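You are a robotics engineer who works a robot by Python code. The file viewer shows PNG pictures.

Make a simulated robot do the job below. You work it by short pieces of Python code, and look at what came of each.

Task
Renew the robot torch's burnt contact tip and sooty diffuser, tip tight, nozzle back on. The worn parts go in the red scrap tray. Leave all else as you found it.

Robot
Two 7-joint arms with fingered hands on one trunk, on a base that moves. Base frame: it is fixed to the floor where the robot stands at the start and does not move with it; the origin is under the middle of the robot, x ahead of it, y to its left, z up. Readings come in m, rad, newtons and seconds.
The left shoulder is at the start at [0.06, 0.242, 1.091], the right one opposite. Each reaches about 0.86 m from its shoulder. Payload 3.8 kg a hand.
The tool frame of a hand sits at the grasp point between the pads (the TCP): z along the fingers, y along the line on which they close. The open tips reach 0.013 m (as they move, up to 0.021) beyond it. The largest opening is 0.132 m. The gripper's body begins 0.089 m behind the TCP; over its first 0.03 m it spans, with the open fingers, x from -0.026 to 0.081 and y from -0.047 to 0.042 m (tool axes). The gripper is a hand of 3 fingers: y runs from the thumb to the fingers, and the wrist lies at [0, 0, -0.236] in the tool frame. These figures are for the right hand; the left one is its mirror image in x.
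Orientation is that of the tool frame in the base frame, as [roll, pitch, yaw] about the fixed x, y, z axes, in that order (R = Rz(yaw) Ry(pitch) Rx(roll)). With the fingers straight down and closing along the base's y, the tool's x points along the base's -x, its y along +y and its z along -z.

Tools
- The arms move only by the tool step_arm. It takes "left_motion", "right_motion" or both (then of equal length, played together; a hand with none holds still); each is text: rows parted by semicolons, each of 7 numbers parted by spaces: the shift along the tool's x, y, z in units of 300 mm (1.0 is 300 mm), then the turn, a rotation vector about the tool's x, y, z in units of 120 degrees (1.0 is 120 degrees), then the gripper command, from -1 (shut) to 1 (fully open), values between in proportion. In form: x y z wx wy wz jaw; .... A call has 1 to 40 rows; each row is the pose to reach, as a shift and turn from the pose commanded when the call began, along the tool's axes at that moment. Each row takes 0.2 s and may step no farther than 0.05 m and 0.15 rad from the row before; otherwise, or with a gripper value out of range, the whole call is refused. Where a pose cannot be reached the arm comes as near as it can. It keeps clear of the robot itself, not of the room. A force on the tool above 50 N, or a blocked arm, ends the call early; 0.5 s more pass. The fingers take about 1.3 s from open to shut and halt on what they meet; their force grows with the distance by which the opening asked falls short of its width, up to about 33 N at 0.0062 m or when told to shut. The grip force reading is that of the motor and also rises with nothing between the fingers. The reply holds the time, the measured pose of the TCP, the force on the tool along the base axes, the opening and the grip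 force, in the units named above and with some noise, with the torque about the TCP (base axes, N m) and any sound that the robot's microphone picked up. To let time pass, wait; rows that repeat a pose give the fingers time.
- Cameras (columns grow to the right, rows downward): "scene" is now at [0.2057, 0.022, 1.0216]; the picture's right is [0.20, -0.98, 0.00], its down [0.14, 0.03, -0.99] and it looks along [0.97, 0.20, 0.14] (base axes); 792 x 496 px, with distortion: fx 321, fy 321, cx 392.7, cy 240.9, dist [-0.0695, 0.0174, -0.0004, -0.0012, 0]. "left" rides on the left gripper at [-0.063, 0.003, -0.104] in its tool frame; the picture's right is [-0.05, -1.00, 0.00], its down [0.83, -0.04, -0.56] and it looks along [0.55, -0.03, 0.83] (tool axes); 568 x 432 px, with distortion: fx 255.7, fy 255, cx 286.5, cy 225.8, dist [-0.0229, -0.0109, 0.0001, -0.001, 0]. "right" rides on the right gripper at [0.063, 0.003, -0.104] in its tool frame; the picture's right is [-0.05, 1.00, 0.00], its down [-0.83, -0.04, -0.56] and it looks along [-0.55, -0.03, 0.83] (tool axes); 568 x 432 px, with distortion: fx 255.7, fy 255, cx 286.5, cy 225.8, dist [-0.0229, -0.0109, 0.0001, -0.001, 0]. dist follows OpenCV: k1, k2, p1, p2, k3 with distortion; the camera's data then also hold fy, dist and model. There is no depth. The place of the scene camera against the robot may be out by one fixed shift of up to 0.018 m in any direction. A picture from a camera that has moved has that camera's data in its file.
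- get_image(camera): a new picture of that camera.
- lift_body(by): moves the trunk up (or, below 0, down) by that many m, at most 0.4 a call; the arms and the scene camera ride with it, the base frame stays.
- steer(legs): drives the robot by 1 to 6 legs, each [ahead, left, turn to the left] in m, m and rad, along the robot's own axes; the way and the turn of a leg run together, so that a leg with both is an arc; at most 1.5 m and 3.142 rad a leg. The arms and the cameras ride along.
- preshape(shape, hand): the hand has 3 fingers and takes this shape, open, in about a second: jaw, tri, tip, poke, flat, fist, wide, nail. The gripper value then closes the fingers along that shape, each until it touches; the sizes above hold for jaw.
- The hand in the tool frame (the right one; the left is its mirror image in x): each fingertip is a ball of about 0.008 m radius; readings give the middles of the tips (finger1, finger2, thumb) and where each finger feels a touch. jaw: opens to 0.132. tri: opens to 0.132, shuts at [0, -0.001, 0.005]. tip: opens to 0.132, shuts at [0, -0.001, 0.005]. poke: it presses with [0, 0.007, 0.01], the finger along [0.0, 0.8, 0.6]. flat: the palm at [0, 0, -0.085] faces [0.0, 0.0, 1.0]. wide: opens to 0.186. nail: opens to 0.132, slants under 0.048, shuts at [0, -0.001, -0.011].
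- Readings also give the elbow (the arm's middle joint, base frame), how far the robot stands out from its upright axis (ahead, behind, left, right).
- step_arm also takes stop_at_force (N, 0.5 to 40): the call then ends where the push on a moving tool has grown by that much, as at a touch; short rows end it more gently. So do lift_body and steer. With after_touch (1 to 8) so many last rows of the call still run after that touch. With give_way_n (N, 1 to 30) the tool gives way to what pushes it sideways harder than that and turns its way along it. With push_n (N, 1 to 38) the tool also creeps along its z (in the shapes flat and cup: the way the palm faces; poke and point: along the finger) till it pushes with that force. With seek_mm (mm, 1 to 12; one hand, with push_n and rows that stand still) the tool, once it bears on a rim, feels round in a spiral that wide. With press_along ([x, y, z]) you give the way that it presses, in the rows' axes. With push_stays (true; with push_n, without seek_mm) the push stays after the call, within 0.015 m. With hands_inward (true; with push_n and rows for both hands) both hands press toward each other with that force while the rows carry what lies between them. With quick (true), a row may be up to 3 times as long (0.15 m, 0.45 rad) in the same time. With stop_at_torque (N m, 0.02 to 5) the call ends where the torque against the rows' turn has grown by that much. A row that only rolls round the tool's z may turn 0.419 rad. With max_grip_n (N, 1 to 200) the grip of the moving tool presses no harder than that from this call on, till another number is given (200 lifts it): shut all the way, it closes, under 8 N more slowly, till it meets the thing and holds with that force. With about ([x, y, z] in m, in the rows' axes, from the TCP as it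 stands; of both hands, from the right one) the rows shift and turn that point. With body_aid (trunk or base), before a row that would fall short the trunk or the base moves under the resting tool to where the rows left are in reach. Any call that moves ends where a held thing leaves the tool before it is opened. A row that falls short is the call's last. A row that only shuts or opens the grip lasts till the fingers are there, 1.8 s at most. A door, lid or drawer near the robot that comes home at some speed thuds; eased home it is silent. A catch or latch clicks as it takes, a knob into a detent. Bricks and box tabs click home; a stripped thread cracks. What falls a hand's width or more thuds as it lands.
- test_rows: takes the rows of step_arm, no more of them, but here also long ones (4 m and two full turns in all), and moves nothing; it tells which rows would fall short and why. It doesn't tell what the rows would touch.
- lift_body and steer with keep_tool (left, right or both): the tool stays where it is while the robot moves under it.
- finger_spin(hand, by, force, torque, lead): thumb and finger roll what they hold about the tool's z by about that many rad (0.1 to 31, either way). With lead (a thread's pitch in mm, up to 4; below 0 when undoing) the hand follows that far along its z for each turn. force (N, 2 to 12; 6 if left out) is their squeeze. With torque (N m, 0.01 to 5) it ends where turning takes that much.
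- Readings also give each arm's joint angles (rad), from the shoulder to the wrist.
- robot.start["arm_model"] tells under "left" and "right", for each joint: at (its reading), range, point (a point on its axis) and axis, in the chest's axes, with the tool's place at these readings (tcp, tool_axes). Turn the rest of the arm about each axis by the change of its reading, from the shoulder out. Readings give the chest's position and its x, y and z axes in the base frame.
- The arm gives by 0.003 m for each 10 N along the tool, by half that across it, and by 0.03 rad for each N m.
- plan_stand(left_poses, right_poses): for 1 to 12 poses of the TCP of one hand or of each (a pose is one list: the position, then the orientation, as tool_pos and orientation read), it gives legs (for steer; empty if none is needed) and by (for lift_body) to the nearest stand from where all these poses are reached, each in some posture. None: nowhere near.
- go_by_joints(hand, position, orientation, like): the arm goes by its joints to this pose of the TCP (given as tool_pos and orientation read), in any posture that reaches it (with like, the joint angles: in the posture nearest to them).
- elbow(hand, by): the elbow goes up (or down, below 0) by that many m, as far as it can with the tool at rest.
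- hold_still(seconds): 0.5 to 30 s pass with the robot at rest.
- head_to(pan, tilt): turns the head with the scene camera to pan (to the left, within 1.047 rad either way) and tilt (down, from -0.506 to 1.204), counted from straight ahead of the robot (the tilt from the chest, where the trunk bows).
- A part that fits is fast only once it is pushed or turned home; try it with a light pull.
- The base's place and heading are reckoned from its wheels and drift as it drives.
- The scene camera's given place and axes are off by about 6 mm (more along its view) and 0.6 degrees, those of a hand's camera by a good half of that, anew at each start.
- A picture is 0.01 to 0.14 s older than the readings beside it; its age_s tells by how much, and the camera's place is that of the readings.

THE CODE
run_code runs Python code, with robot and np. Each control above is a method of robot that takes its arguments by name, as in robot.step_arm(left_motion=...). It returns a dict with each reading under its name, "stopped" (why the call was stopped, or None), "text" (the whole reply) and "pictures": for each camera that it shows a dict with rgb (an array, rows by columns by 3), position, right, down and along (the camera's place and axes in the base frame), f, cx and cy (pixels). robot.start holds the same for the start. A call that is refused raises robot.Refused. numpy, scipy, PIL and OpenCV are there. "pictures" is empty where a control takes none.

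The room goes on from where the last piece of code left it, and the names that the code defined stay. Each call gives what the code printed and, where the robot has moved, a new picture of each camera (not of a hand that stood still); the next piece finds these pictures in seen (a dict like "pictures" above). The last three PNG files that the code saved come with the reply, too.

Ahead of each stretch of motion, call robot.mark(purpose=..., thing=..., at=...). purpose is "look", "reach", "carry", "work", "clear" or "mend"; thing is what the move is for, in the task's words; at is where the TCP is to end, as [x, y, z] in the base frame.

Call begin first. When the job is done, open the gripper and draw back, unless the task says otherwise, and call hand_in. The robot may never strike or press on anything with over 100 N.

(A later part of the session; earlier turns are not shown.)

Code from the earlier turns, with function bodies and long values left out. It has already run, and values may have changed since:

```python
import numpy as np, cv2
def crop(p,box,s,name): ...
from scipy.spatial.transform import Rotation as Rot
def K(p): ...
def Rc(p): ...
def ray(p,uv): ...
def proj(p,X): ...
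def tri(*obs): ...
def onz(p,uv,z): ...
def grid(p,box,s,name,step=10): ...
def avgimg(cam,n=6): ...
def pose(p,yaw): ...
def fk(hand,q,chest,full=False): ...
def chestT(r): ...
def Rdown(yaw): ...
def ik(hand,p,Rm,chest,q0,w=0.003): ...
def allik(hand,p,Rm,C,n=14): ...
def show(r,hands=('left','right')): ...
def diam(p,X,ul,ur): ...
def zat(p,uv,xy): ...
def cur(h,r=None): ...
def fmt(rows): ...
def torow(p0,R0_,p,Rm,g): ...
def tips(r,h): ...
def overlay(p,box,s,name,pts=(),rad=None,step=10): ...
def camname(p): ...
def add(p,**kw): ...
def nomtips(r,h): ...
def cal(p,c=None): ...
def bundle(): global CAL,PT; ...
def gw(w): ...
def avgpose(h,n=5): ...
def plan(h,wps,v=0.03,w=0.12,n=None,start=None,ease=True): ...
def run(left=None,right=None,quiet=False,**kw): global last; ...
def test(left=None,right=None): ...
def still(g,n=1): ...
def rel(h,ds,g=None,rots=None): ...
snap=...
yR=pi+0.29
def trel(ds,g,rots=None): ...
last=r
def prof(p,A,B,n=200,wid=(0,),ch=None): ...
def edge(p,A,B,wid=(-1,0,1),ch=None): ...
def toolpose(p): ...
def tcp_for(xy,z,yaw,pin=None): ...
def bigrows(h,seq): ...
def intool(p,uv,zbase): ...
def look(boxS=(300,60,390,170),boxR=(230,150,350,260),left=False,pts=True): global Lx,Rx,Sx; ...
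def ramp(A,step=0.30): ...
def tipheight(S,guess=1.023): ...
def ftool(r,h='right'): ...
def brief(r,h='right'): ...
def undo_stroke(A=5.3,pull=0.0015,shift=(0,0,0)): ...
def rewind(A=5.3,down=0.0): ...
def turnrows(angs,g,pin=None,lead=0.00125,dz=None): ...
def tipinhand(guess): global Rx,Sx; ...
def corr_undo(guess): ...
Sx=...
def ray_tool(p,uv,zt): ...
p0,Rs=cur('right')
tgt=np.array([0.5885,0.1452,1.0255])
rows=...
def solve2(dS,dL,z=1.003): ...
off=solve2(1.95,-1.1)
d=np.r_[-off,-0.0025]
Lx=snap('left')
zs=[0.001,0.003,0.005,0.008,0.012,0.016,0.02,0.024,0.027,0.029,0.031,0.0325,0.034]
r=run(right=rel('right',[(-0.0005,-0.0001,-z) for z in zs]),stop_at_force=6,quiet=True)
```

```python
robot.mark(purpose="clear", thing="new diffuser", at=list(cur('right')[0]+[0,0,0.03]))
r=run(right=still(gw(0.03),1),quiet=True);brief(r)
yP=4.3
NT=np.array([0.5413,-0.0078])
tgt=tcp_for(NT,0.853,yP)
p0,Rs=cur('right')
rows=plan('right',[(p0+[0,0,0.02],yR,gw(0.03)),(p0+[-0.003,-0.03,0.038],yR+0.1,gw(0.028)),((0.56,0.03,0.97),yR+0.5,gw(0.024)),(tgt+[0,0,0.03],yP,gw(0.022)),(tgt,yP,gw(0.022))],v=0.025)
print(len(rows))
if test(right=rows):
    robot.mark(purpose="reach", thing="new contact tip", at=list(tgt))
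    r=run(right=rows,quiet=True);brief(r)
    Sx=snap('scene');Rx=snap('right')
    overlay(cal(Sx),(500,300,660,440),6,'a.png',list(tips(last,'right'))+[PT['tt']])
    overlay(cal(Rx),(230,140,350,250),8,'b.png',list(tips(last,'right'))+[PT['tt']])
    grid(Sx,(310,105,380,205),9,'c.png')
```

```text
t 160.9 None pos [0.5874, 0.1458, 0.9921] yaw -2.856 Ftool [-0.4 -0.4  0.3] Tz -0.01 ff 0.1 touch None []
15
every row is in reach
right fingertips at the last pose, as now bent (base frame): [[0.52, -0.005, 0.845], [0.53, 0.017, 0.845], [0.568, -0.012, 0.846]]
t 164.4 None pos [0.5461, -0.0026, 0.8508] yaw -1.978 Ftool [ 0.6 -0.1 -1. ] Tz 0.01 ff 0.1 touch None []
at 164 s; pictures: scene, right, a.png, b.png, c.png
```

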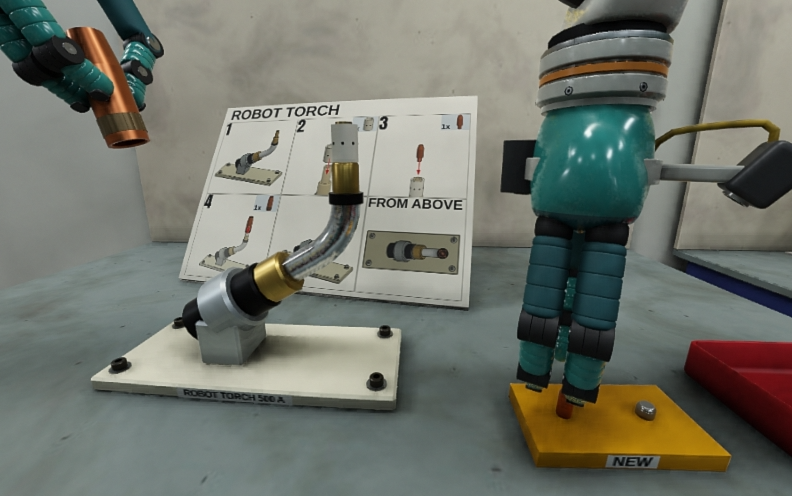

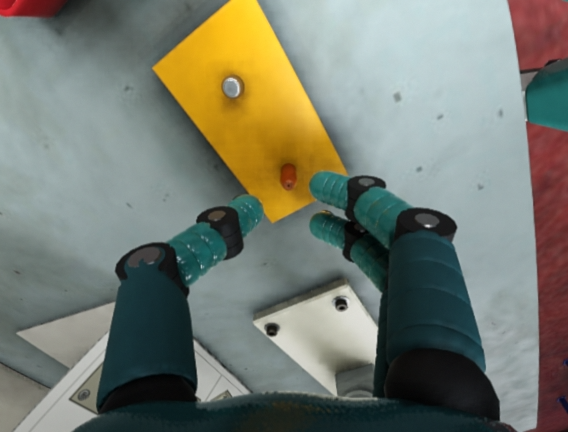

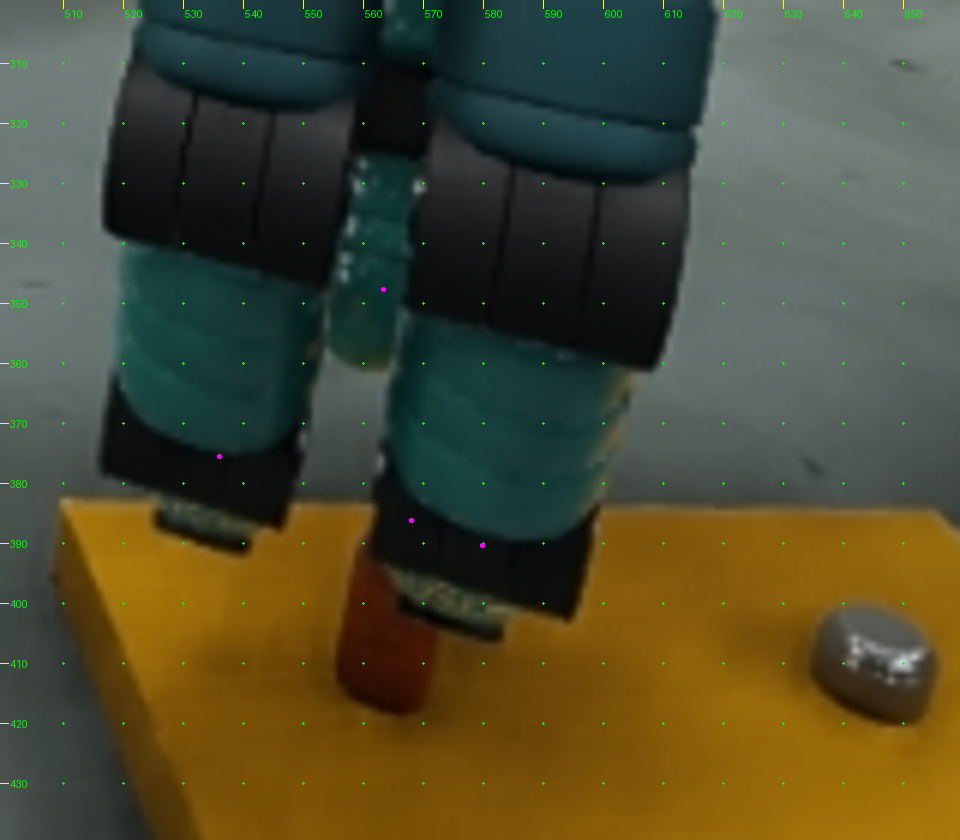

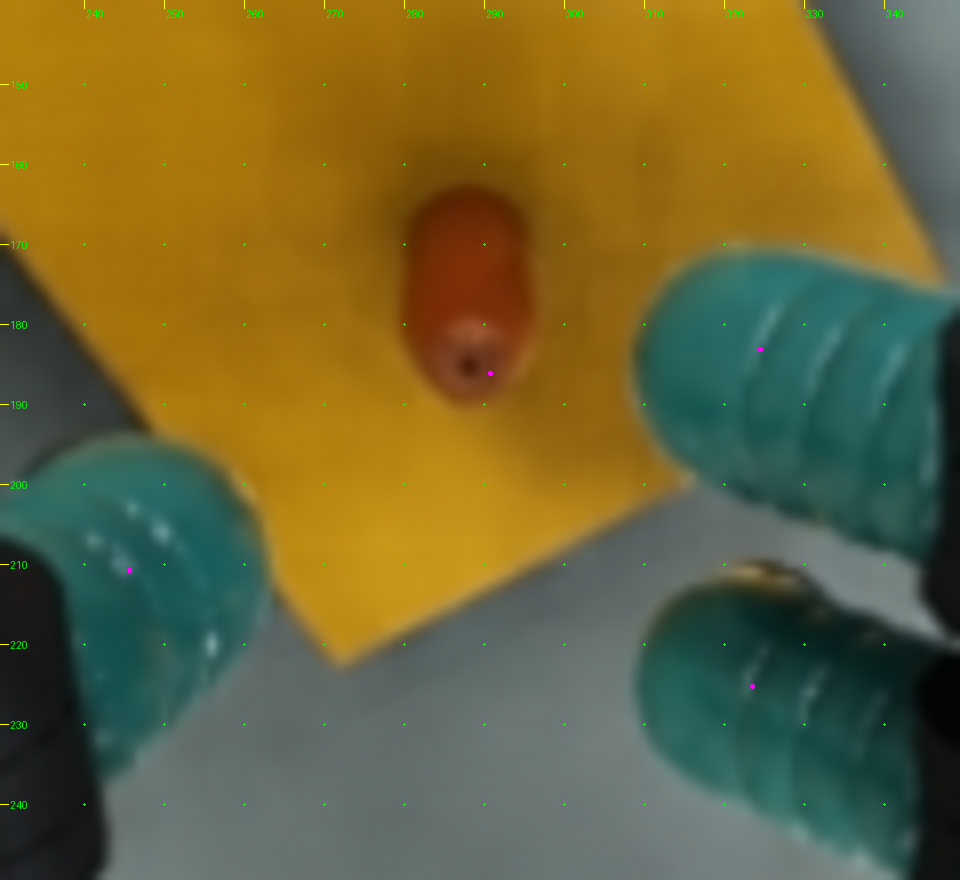

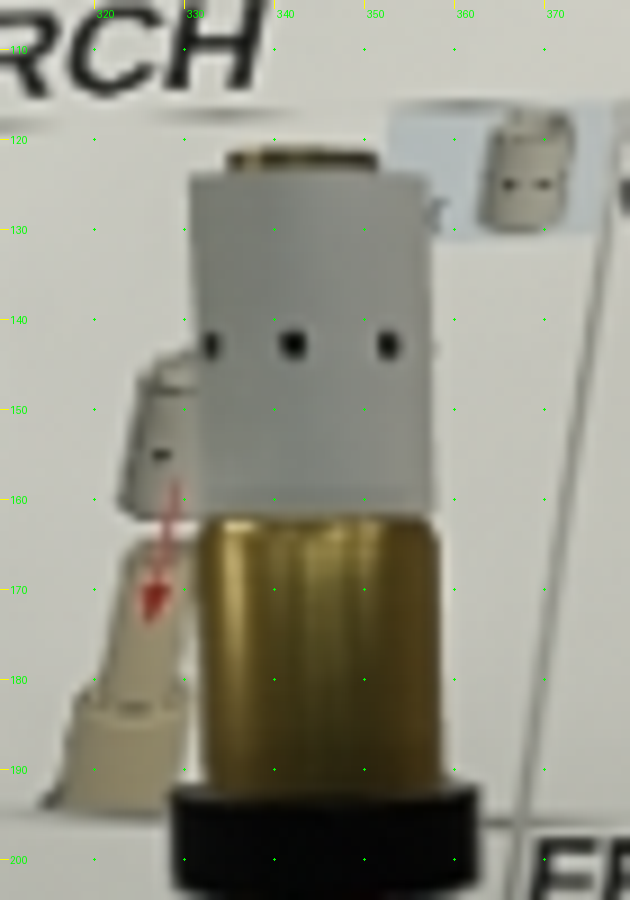

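```python
print('refs',ray_tool(Rx,(285,211.3),-0.0085),ray_tool(Rx,(287.3,209),-0.008),ray_tool(Rx,(286,211),-0.009))
X,xt=intool(Rx,(288.1,185),0.8338);print(X,xt,toolpose(Rx)[0],Rot.from_matrix(toolpose(Rx)[1]).as_euler('xyz'))
ref=np.array([0.0052,0.0002,-0.0068])
d=xt-ref;print(d)
robot.mark(purpose="reach", thing="new contact tip", at=list(cur('right')[0]+cur('right')[1]@d))
r=run(right=trel([d*[0.5,0.5,0.2],d*[1,1,0.55],d*[1,1,0.87],d],[gw(0.021),gw(0.02),gw(0.018),gw(0.016)]),stop_at_force=6,quiet=True);brief(r)
Sx=snap('scene');Rx=snap('right');print(toolpose(Rx)[0])
overlay(cal(Sx),(500,320,660,460),6,'a.png',list(tips(last,'right')))
overlay(cal(Rx),(230,150,350,260),8,'b.png',list(tips(last,'right')))
```

```text
refs [ 0.00592792 -0.00019885 -0.0085    ] [ 0.00680547  0.00091311 -0.008     ] [ 0.00636056  0.00029046 -0.009     ]
[ 0.5421 -0.0083  0.8338] [0.00728422 0.00141756 0.0169287 ] [ 0.5463166  -0.00212933  0.85070632] [ 3.14119948e+00 -3.13426748e-03 -1.97848938e+00]
[0.00208422 0.00121756 0.0237287 ]
t 165.9 None pos [0.5436, -0.0037, 0.8265] yaw -1.978 Ftool [-0.2 -0.  -0.2] Tz 0.0 ff 0.1 touch [None, [-0.0113, 0.0151, 0.0136], None] []
[ 0.54414628 -0.00412591  0.82593886]
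at 166 s; pictures: scene, right, a.png, b.png
```

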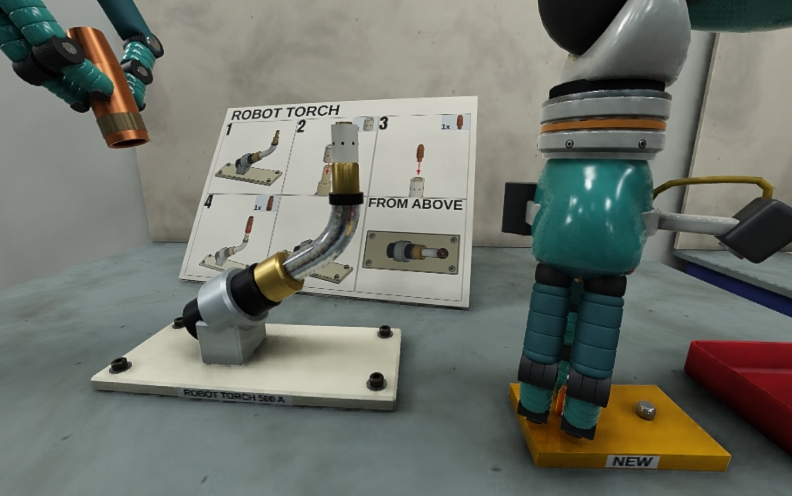

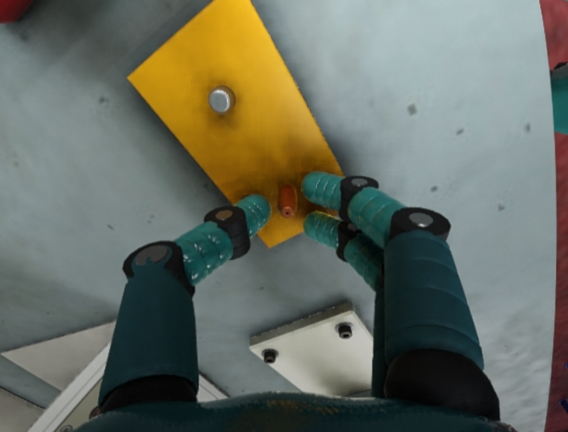

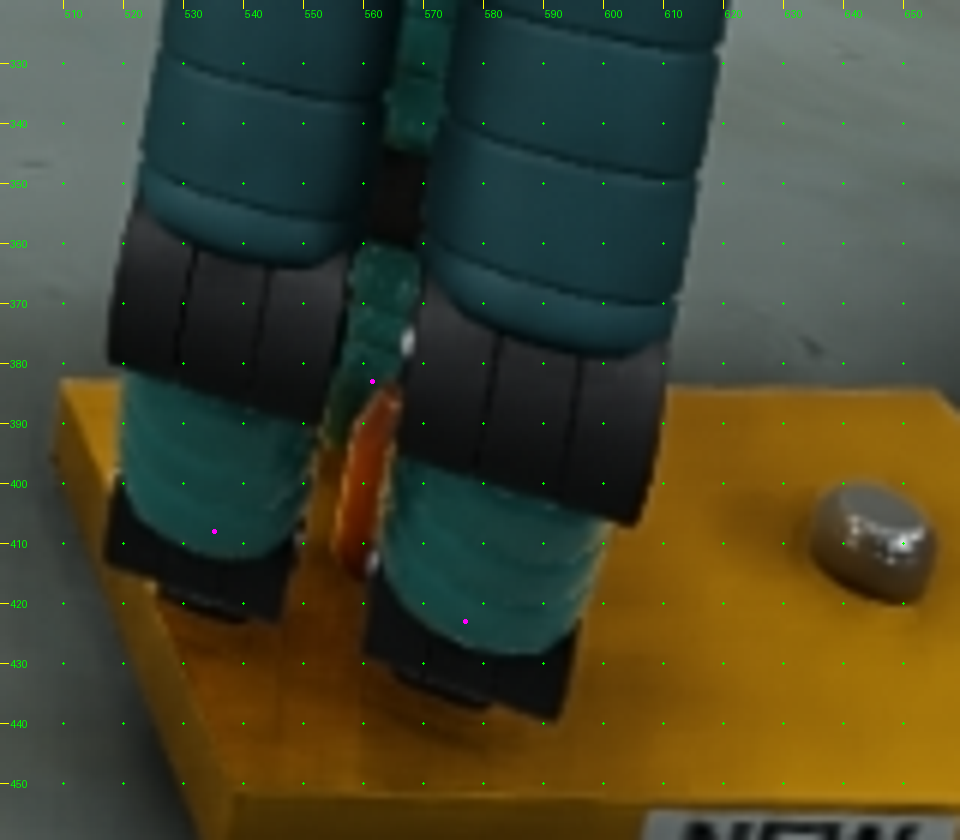

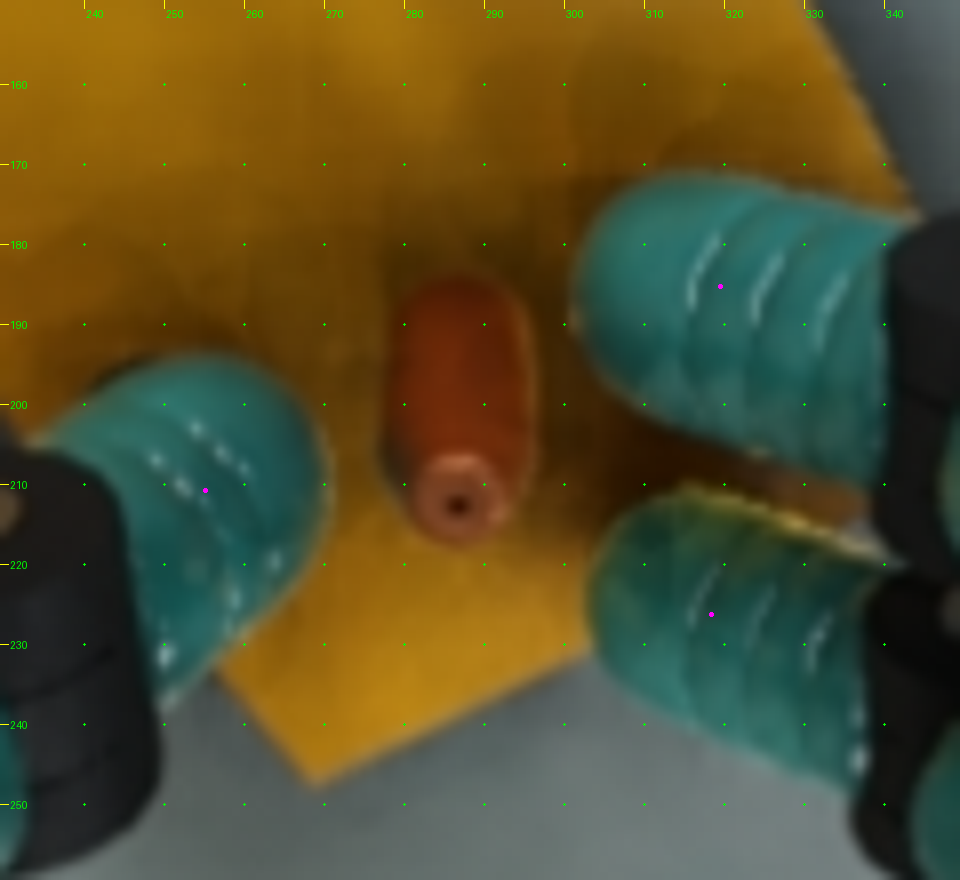

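```python
print(ray_tool(Rx,(286.8,212.3),-0.0084))
d=np.array([-0.0006,0.0002,-0.001])
r=run(right=trel([d,d,d],[gw(0.014),-1,-1]),max_grip_n=10,quiet=True);brief(r);print(r['right_fingertips'])
Rx=snap('right');overlay(cal(Rx),(230,150,350,260),8,'c.png',list(tips(last,'right')))
t=r.get('right_touch')
if t and t[0] is not None and t[2] is not None:
    robot.mark(purpose="carry", thing="new contact tip", at=list(cur('right')[0]+[0,0,0.018]))
    r=run(right=trel([(0,0,-z) for z in (0.002,0.006,0.011,0.018)],-1),stop_at_force=6,quiet=True);brief(r)
    Sx=snap('scene');Rx=snap('right')
    overlay(cal(Sx),(500,320,660,460),6,'a.png',list(tips(last,'right')))
    overlay(cal(Rx),(230,150,350,260),8,'b.png',list(tips(last,'right')))
```

```text
[ 0.00528117  0.00059645 -0.0084    ]
t 167.2 None pos [0.5441, -0.0039, 0.8266] yaw -1.978 Ftool [-0.8 -0.5 -0.2] Tz 0.03 ff 0.1 touch None []
[[0.0123, 0.0127, 0.0056], [-0.0114, 0.0054, 0.0049], [0.0006, -0.0125, 0.0042]]
at 167 s; pictures: scene, right, c.png
```

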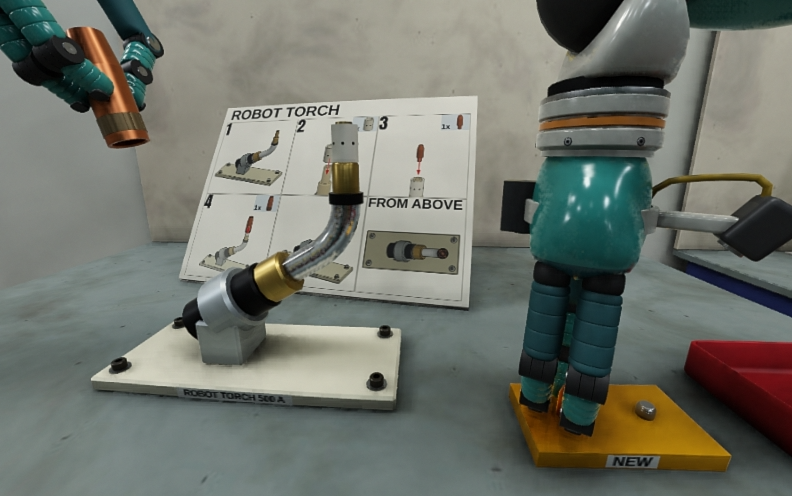

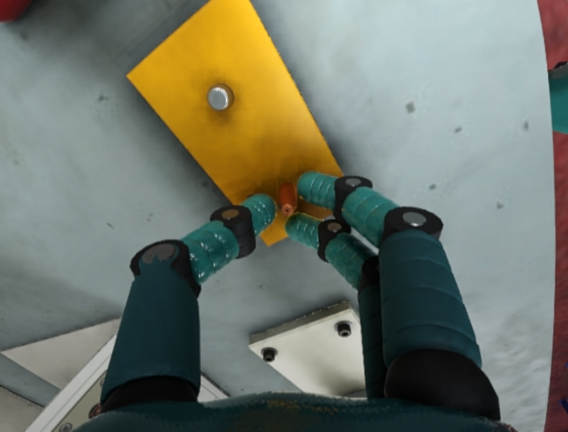

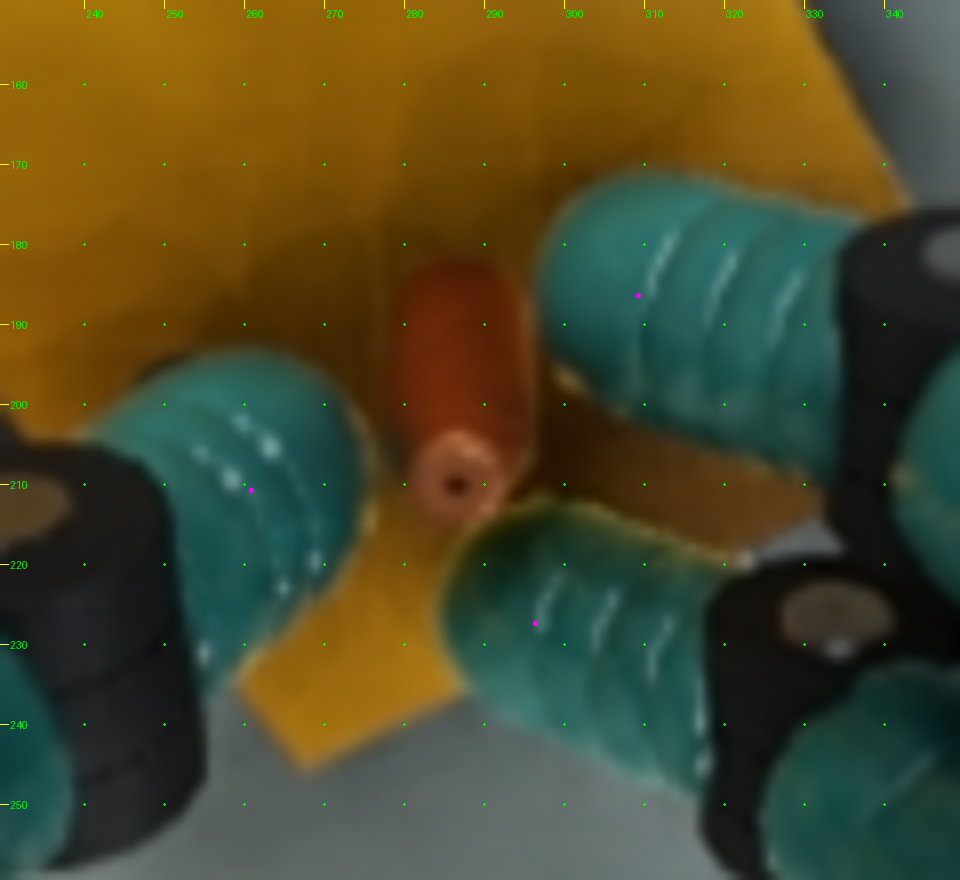

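```python
r=run(right=still(-1,4),quiet=True);brief(r);print(r['right_fingertips'],r['right_grip_width'])
Rx=snap('right');overlay(cal(Rx),(230,150,350,260),8,'c.png',list(tips(last,'right')))
t=r.get('right_touch')
if t and t[0] is not None and t[2] is not None and r['right_finger_force']>4:
    robot.mark(purpose="carry", thing="new contact tip", at=list(cur('right')[0]+[0,0,0.018]))
    r=run(right=trel([(0,0,-z) for z in (0.002,0.006,0.011,0.018)],-1),stop_at_force=6,quiet=True);brief(r)
    Sx=snap('scene');Rx=snap('right')
    overlay(cal(Sx),(500,320,660,460),6,'a.png',list(tips(last,'right')))
    overlay(cal(Rx),(230,150,350,260),8,'b.png',list(tips(last,'right')))
```

```text
t 168.2 None pos [0.5441, -0.0039, 0.8265] yaw -1.978 Ftool [ 0.2  0.4 -0.7] Tz -0.01 ff 10.1 touch [[0.0079, 0.0059, 0.0037], None, [0.0019, -0.0034, 0.0026]] []
[[0.0125, 0.0105, 0.0057], [-0.0113, 0.0005, 0.0028], [-0.0007, -0.0081, 0.002]] 0.0036
t 169.5 None pos [0.5445, -0.0027, 0.8457] yaw -1.978 Ftool [-0.2  0.1  0.5] Tz 0.01 ff 9.7 touch [[0.0075, 0.006, 0.004], None, [0.0016, -0.0029, 0.0031]] []
at 170 s; pictures: scene, right, c.png, a.png, b.png
```

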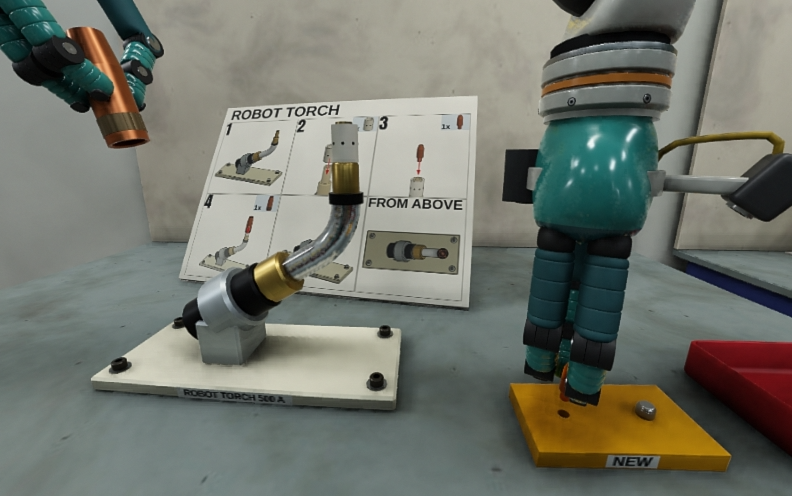

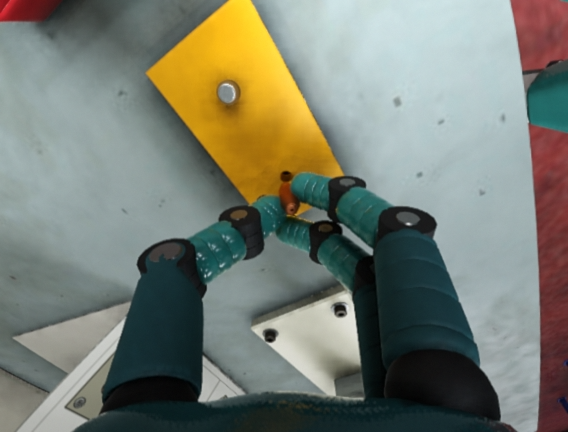

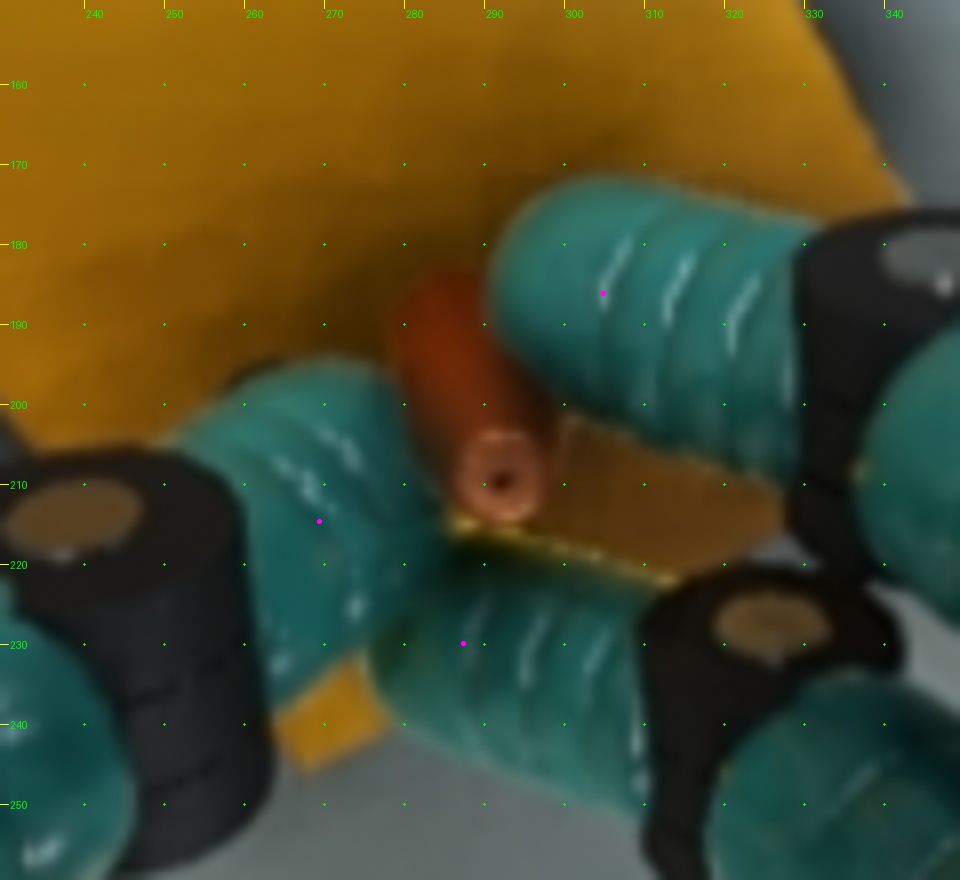

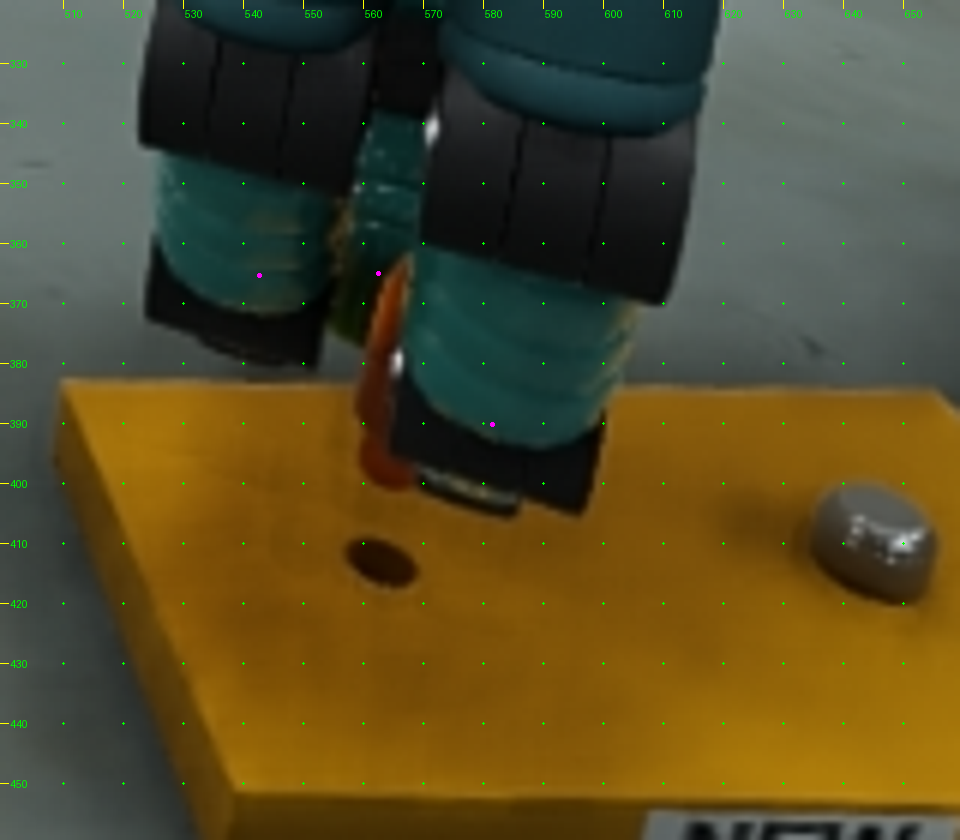

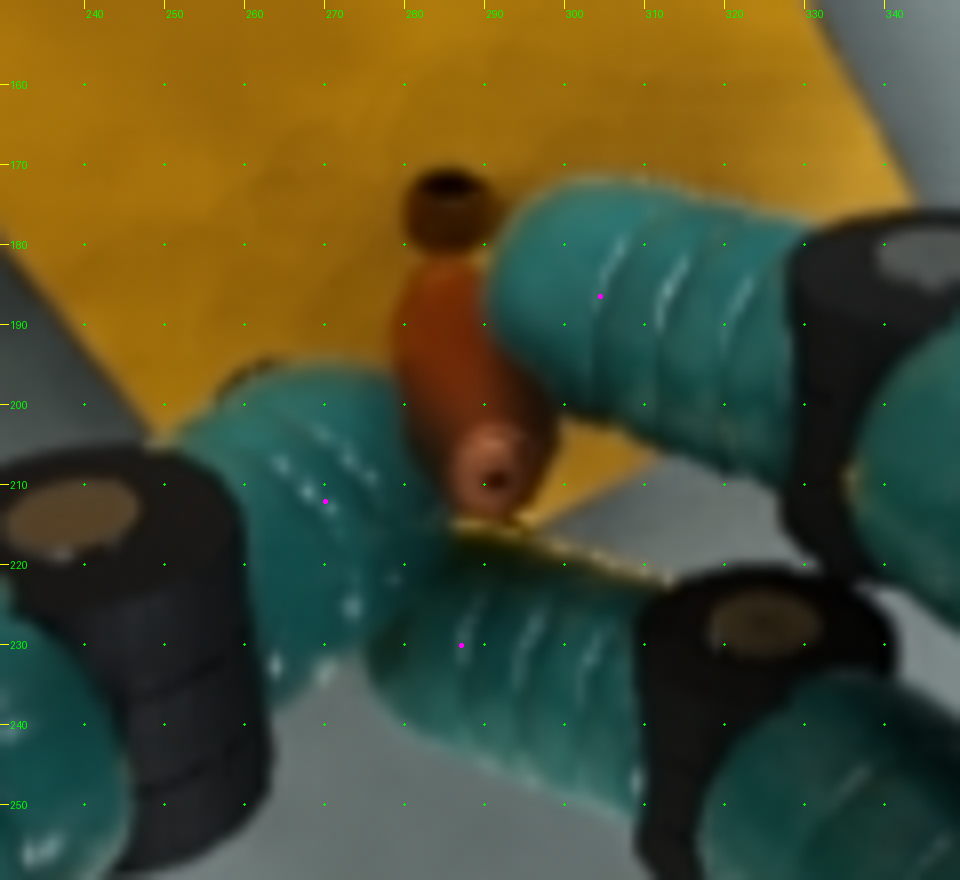

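```python
yS=5.6
Rt_=Rdown(yS)@Rot.from_rotvec([-0.10,0,0]).as_matrix()
STUB=np.array([0.0061,-0.0006,0.0226])
tgt=np.array([0.5891,0.1486,1.0065])-Rt_@STUB
p0,Rs=cur('right')
rows=plan('right',[(p0+[0.002,0.003,0.03],yP+0.1,-1),((0.565,0.05,0.99),yP+0.8,-1),((0.58,0.125,1.045),Rdown(yS-0.12)@Rot.from_rotvec([-0.08,0,0]).as_matrix(),-1),(tgt+[0,0,0.008],Rt_,-1),(tgt,Rt_,-1)],v=0.022)
print(len(rows),tgt)
if test(right=rows):
    robot.mark(purpose="carry", thing="new contact tip", at=list(tgt))
    r=run(right=rows,quiet=True);brief(r)
    look(boxS=(310,60,380,140),boxR=(240,150,340,240),pts=False);Lx=snap('left');grid(Lx,(280,290,340,350),15,'c.png')
```

```text
17 [0.58541647 0.15373757 1.02904699]
every row is in reach
right fingertips at the last pose, as now bent (base frame): [[0.587, 0.136, 1.024], [0.575, 0.159, 1.025], [0.59, 0.159, 1.025]]
t 173.3 None pos [0.5855, 0.1522, 1.0276] yaw -0.688 Ftool [ 1.   1.2 -0.5] Tz -0.02 ff 9.9 touch [[0.0081, 0.0049, 0.0041], None, [0.0027, -0.0032, 0.004]] []
campose [0.5859 0.1505 1.0267] [ 3.0431 -0.0076 -0.6891]
at 173 s; pictures: scene, right, a.png, b.png, c.png
```

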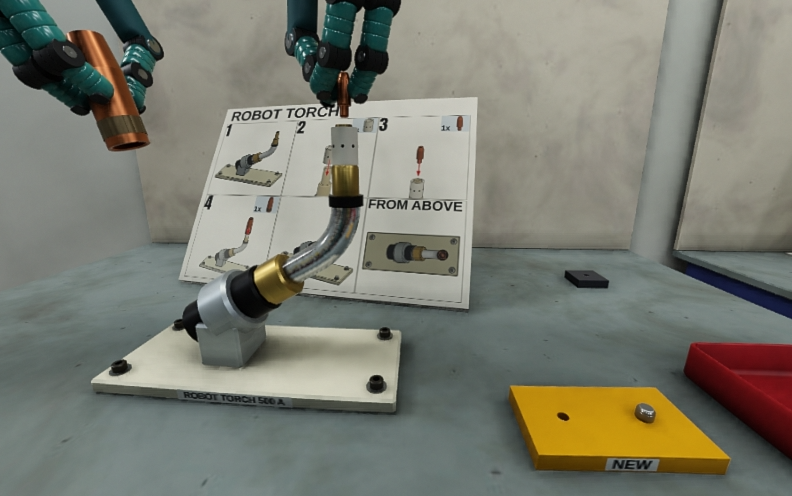

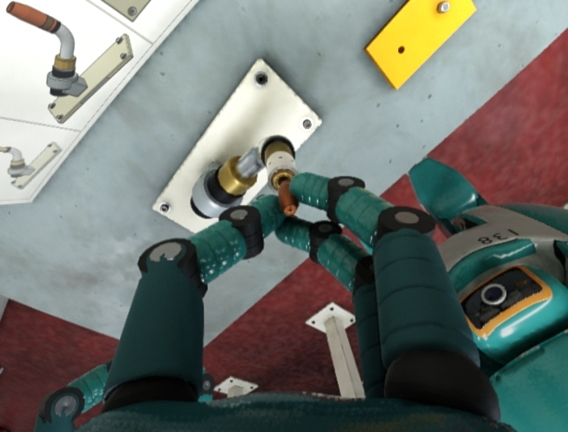

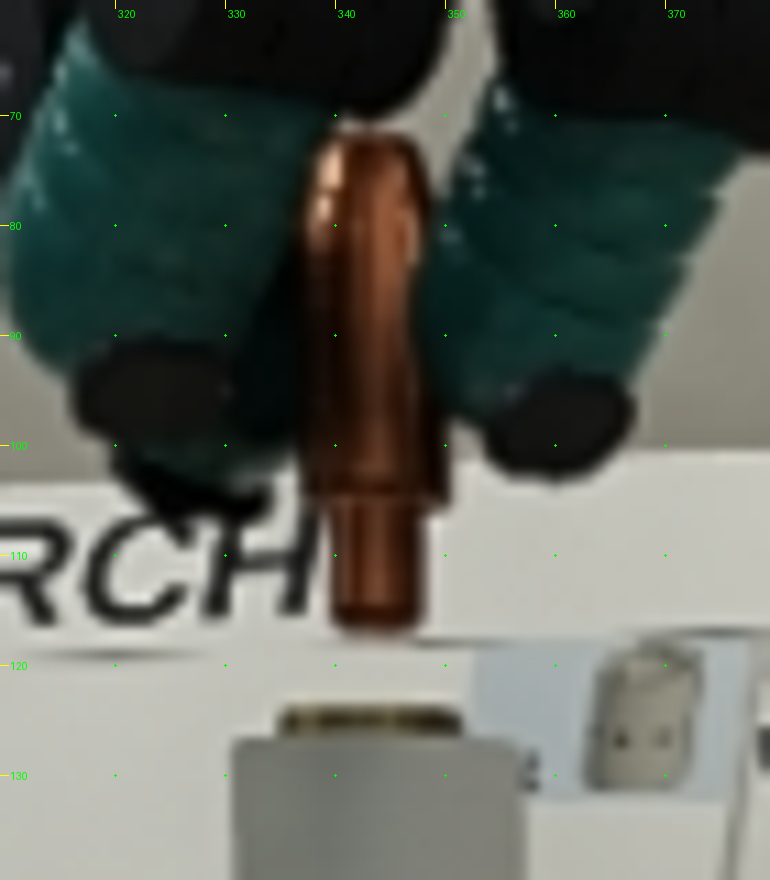

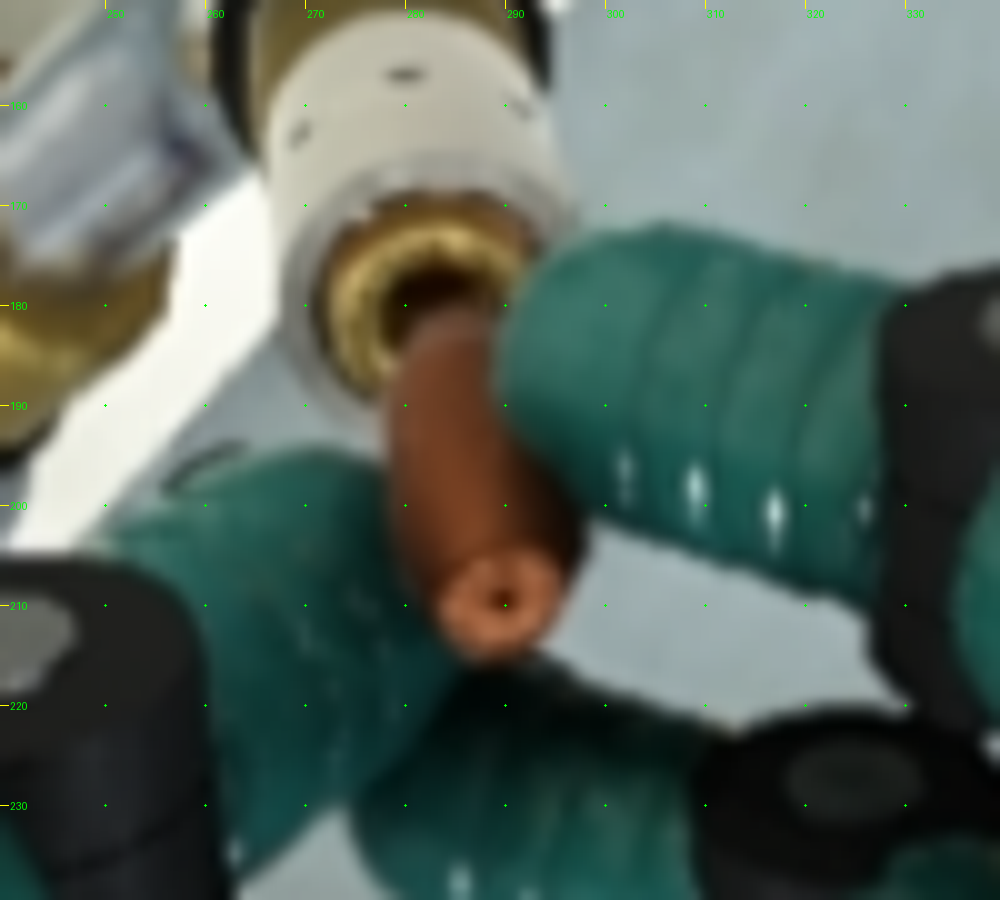

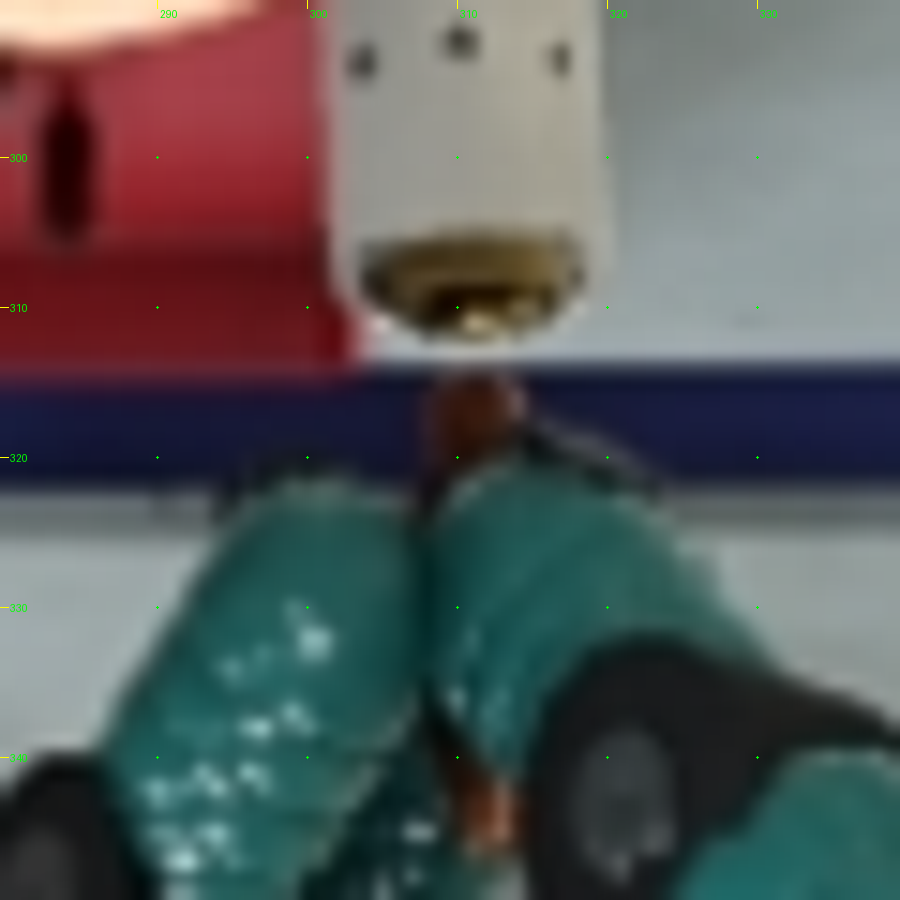

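```python
off=solve2(1.05,0.0);print(off)
d=np.r_[-off,-0.003]
robot.mark(purpose="carry", thing="new contact tip", at=list(cur('right')[0]+d))
r=run(right=rel('right',[d*0.6,d]),quiet=True);brief(r)
look(boxS=(320,90,370,140),boxR=(255,160,315,220),pts=False);Lx=snap('left');grid(Lx,(290,295,330,335),22,'c.png')
```

```text
[ 9.21817094e-05 -7.42576994e-04]
t 174.1 None pos [0.5852, 0.1532, 1.026] yaw -0.69 Ftool [ 0.  -0.2  0.4] Tz -0.04 ff 9.9 touch [[0.0072, 0.0048, 0.0032], None, [0.001, -0.0026, 0.0044]] []
campose [0.5861 0.1528 1.0243] [ 3.0448 -0.0074 -0.6877]
at 174 s; pictures: scene, a.png, b.png, c.png
```

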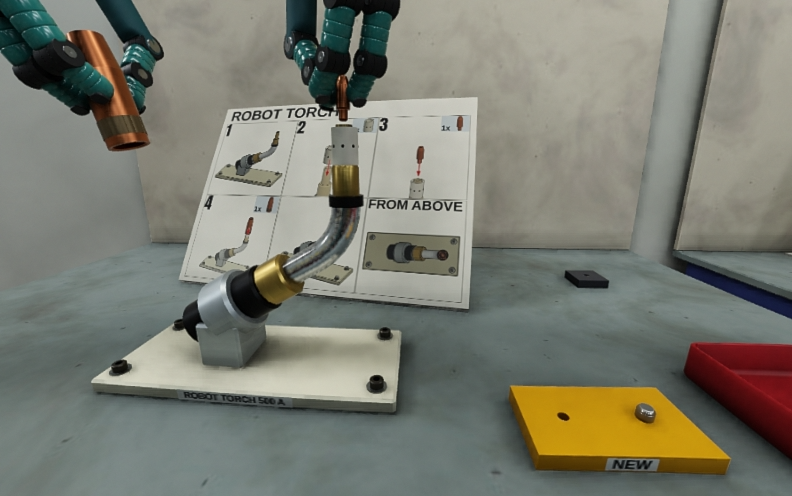

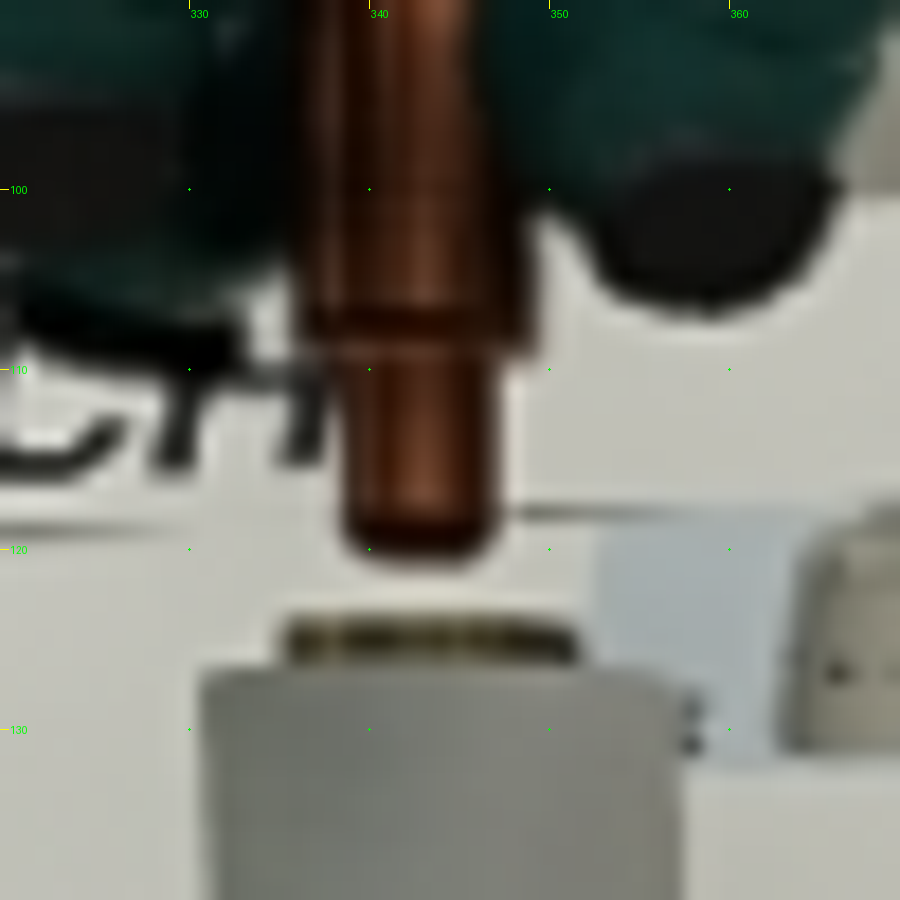

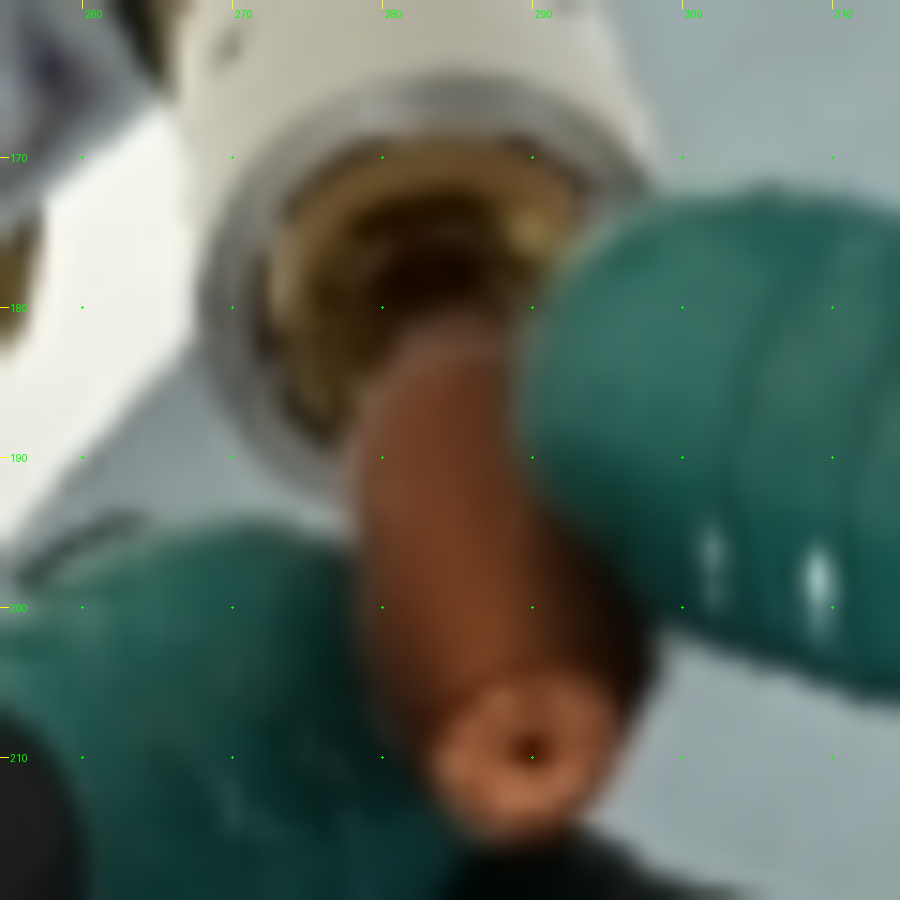

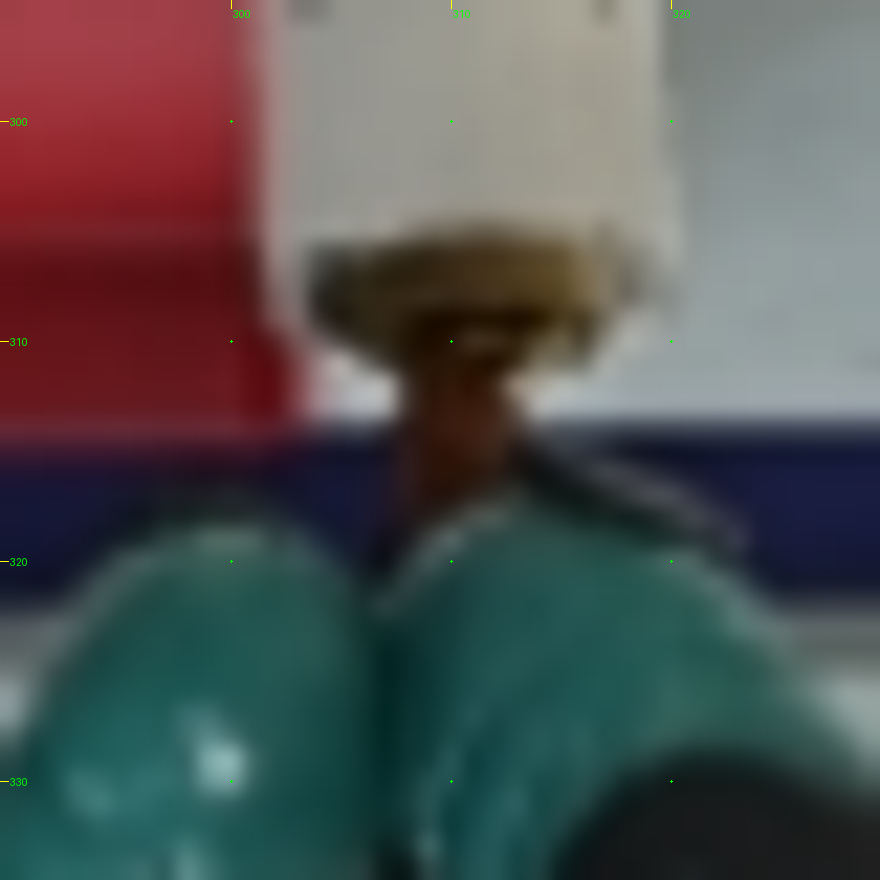

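```python
robot.mark(purpose="work", thing="new contact tip", at=list(cur('right')[0]+[0,0,-0.006]))
r=run(right=rel('right',[(0.0004,-0.0001,-z) for z in np.arange(1,10)*0.001]),stop_at_force=3,quiet=True);brief(r)
look(boxS=(310,70,380,140),boxR=(255,160,315,220),pts=False)
```

```text
t 176.5 stopped in row 9 (right hand): the force on the tool changed by as much as was asked; the commanded pose now lies on the row's line, as far along as the tool got pos [0.5853, 0.1514, 1.0195] yaw -0.688 Ftool [-0.2 -0.9 -1.5] Tz 0.01 ff 10.0 touch [[0.0089, 0.0054, 0.0038], None, [0.0022, -0.0028, 0.004]] []
campose [0.5865 0.1529 1.0196] [ 3.0468 -0.0077 -0.6884]
at 176 s; pictures: scene, right, a.png, b.png
```

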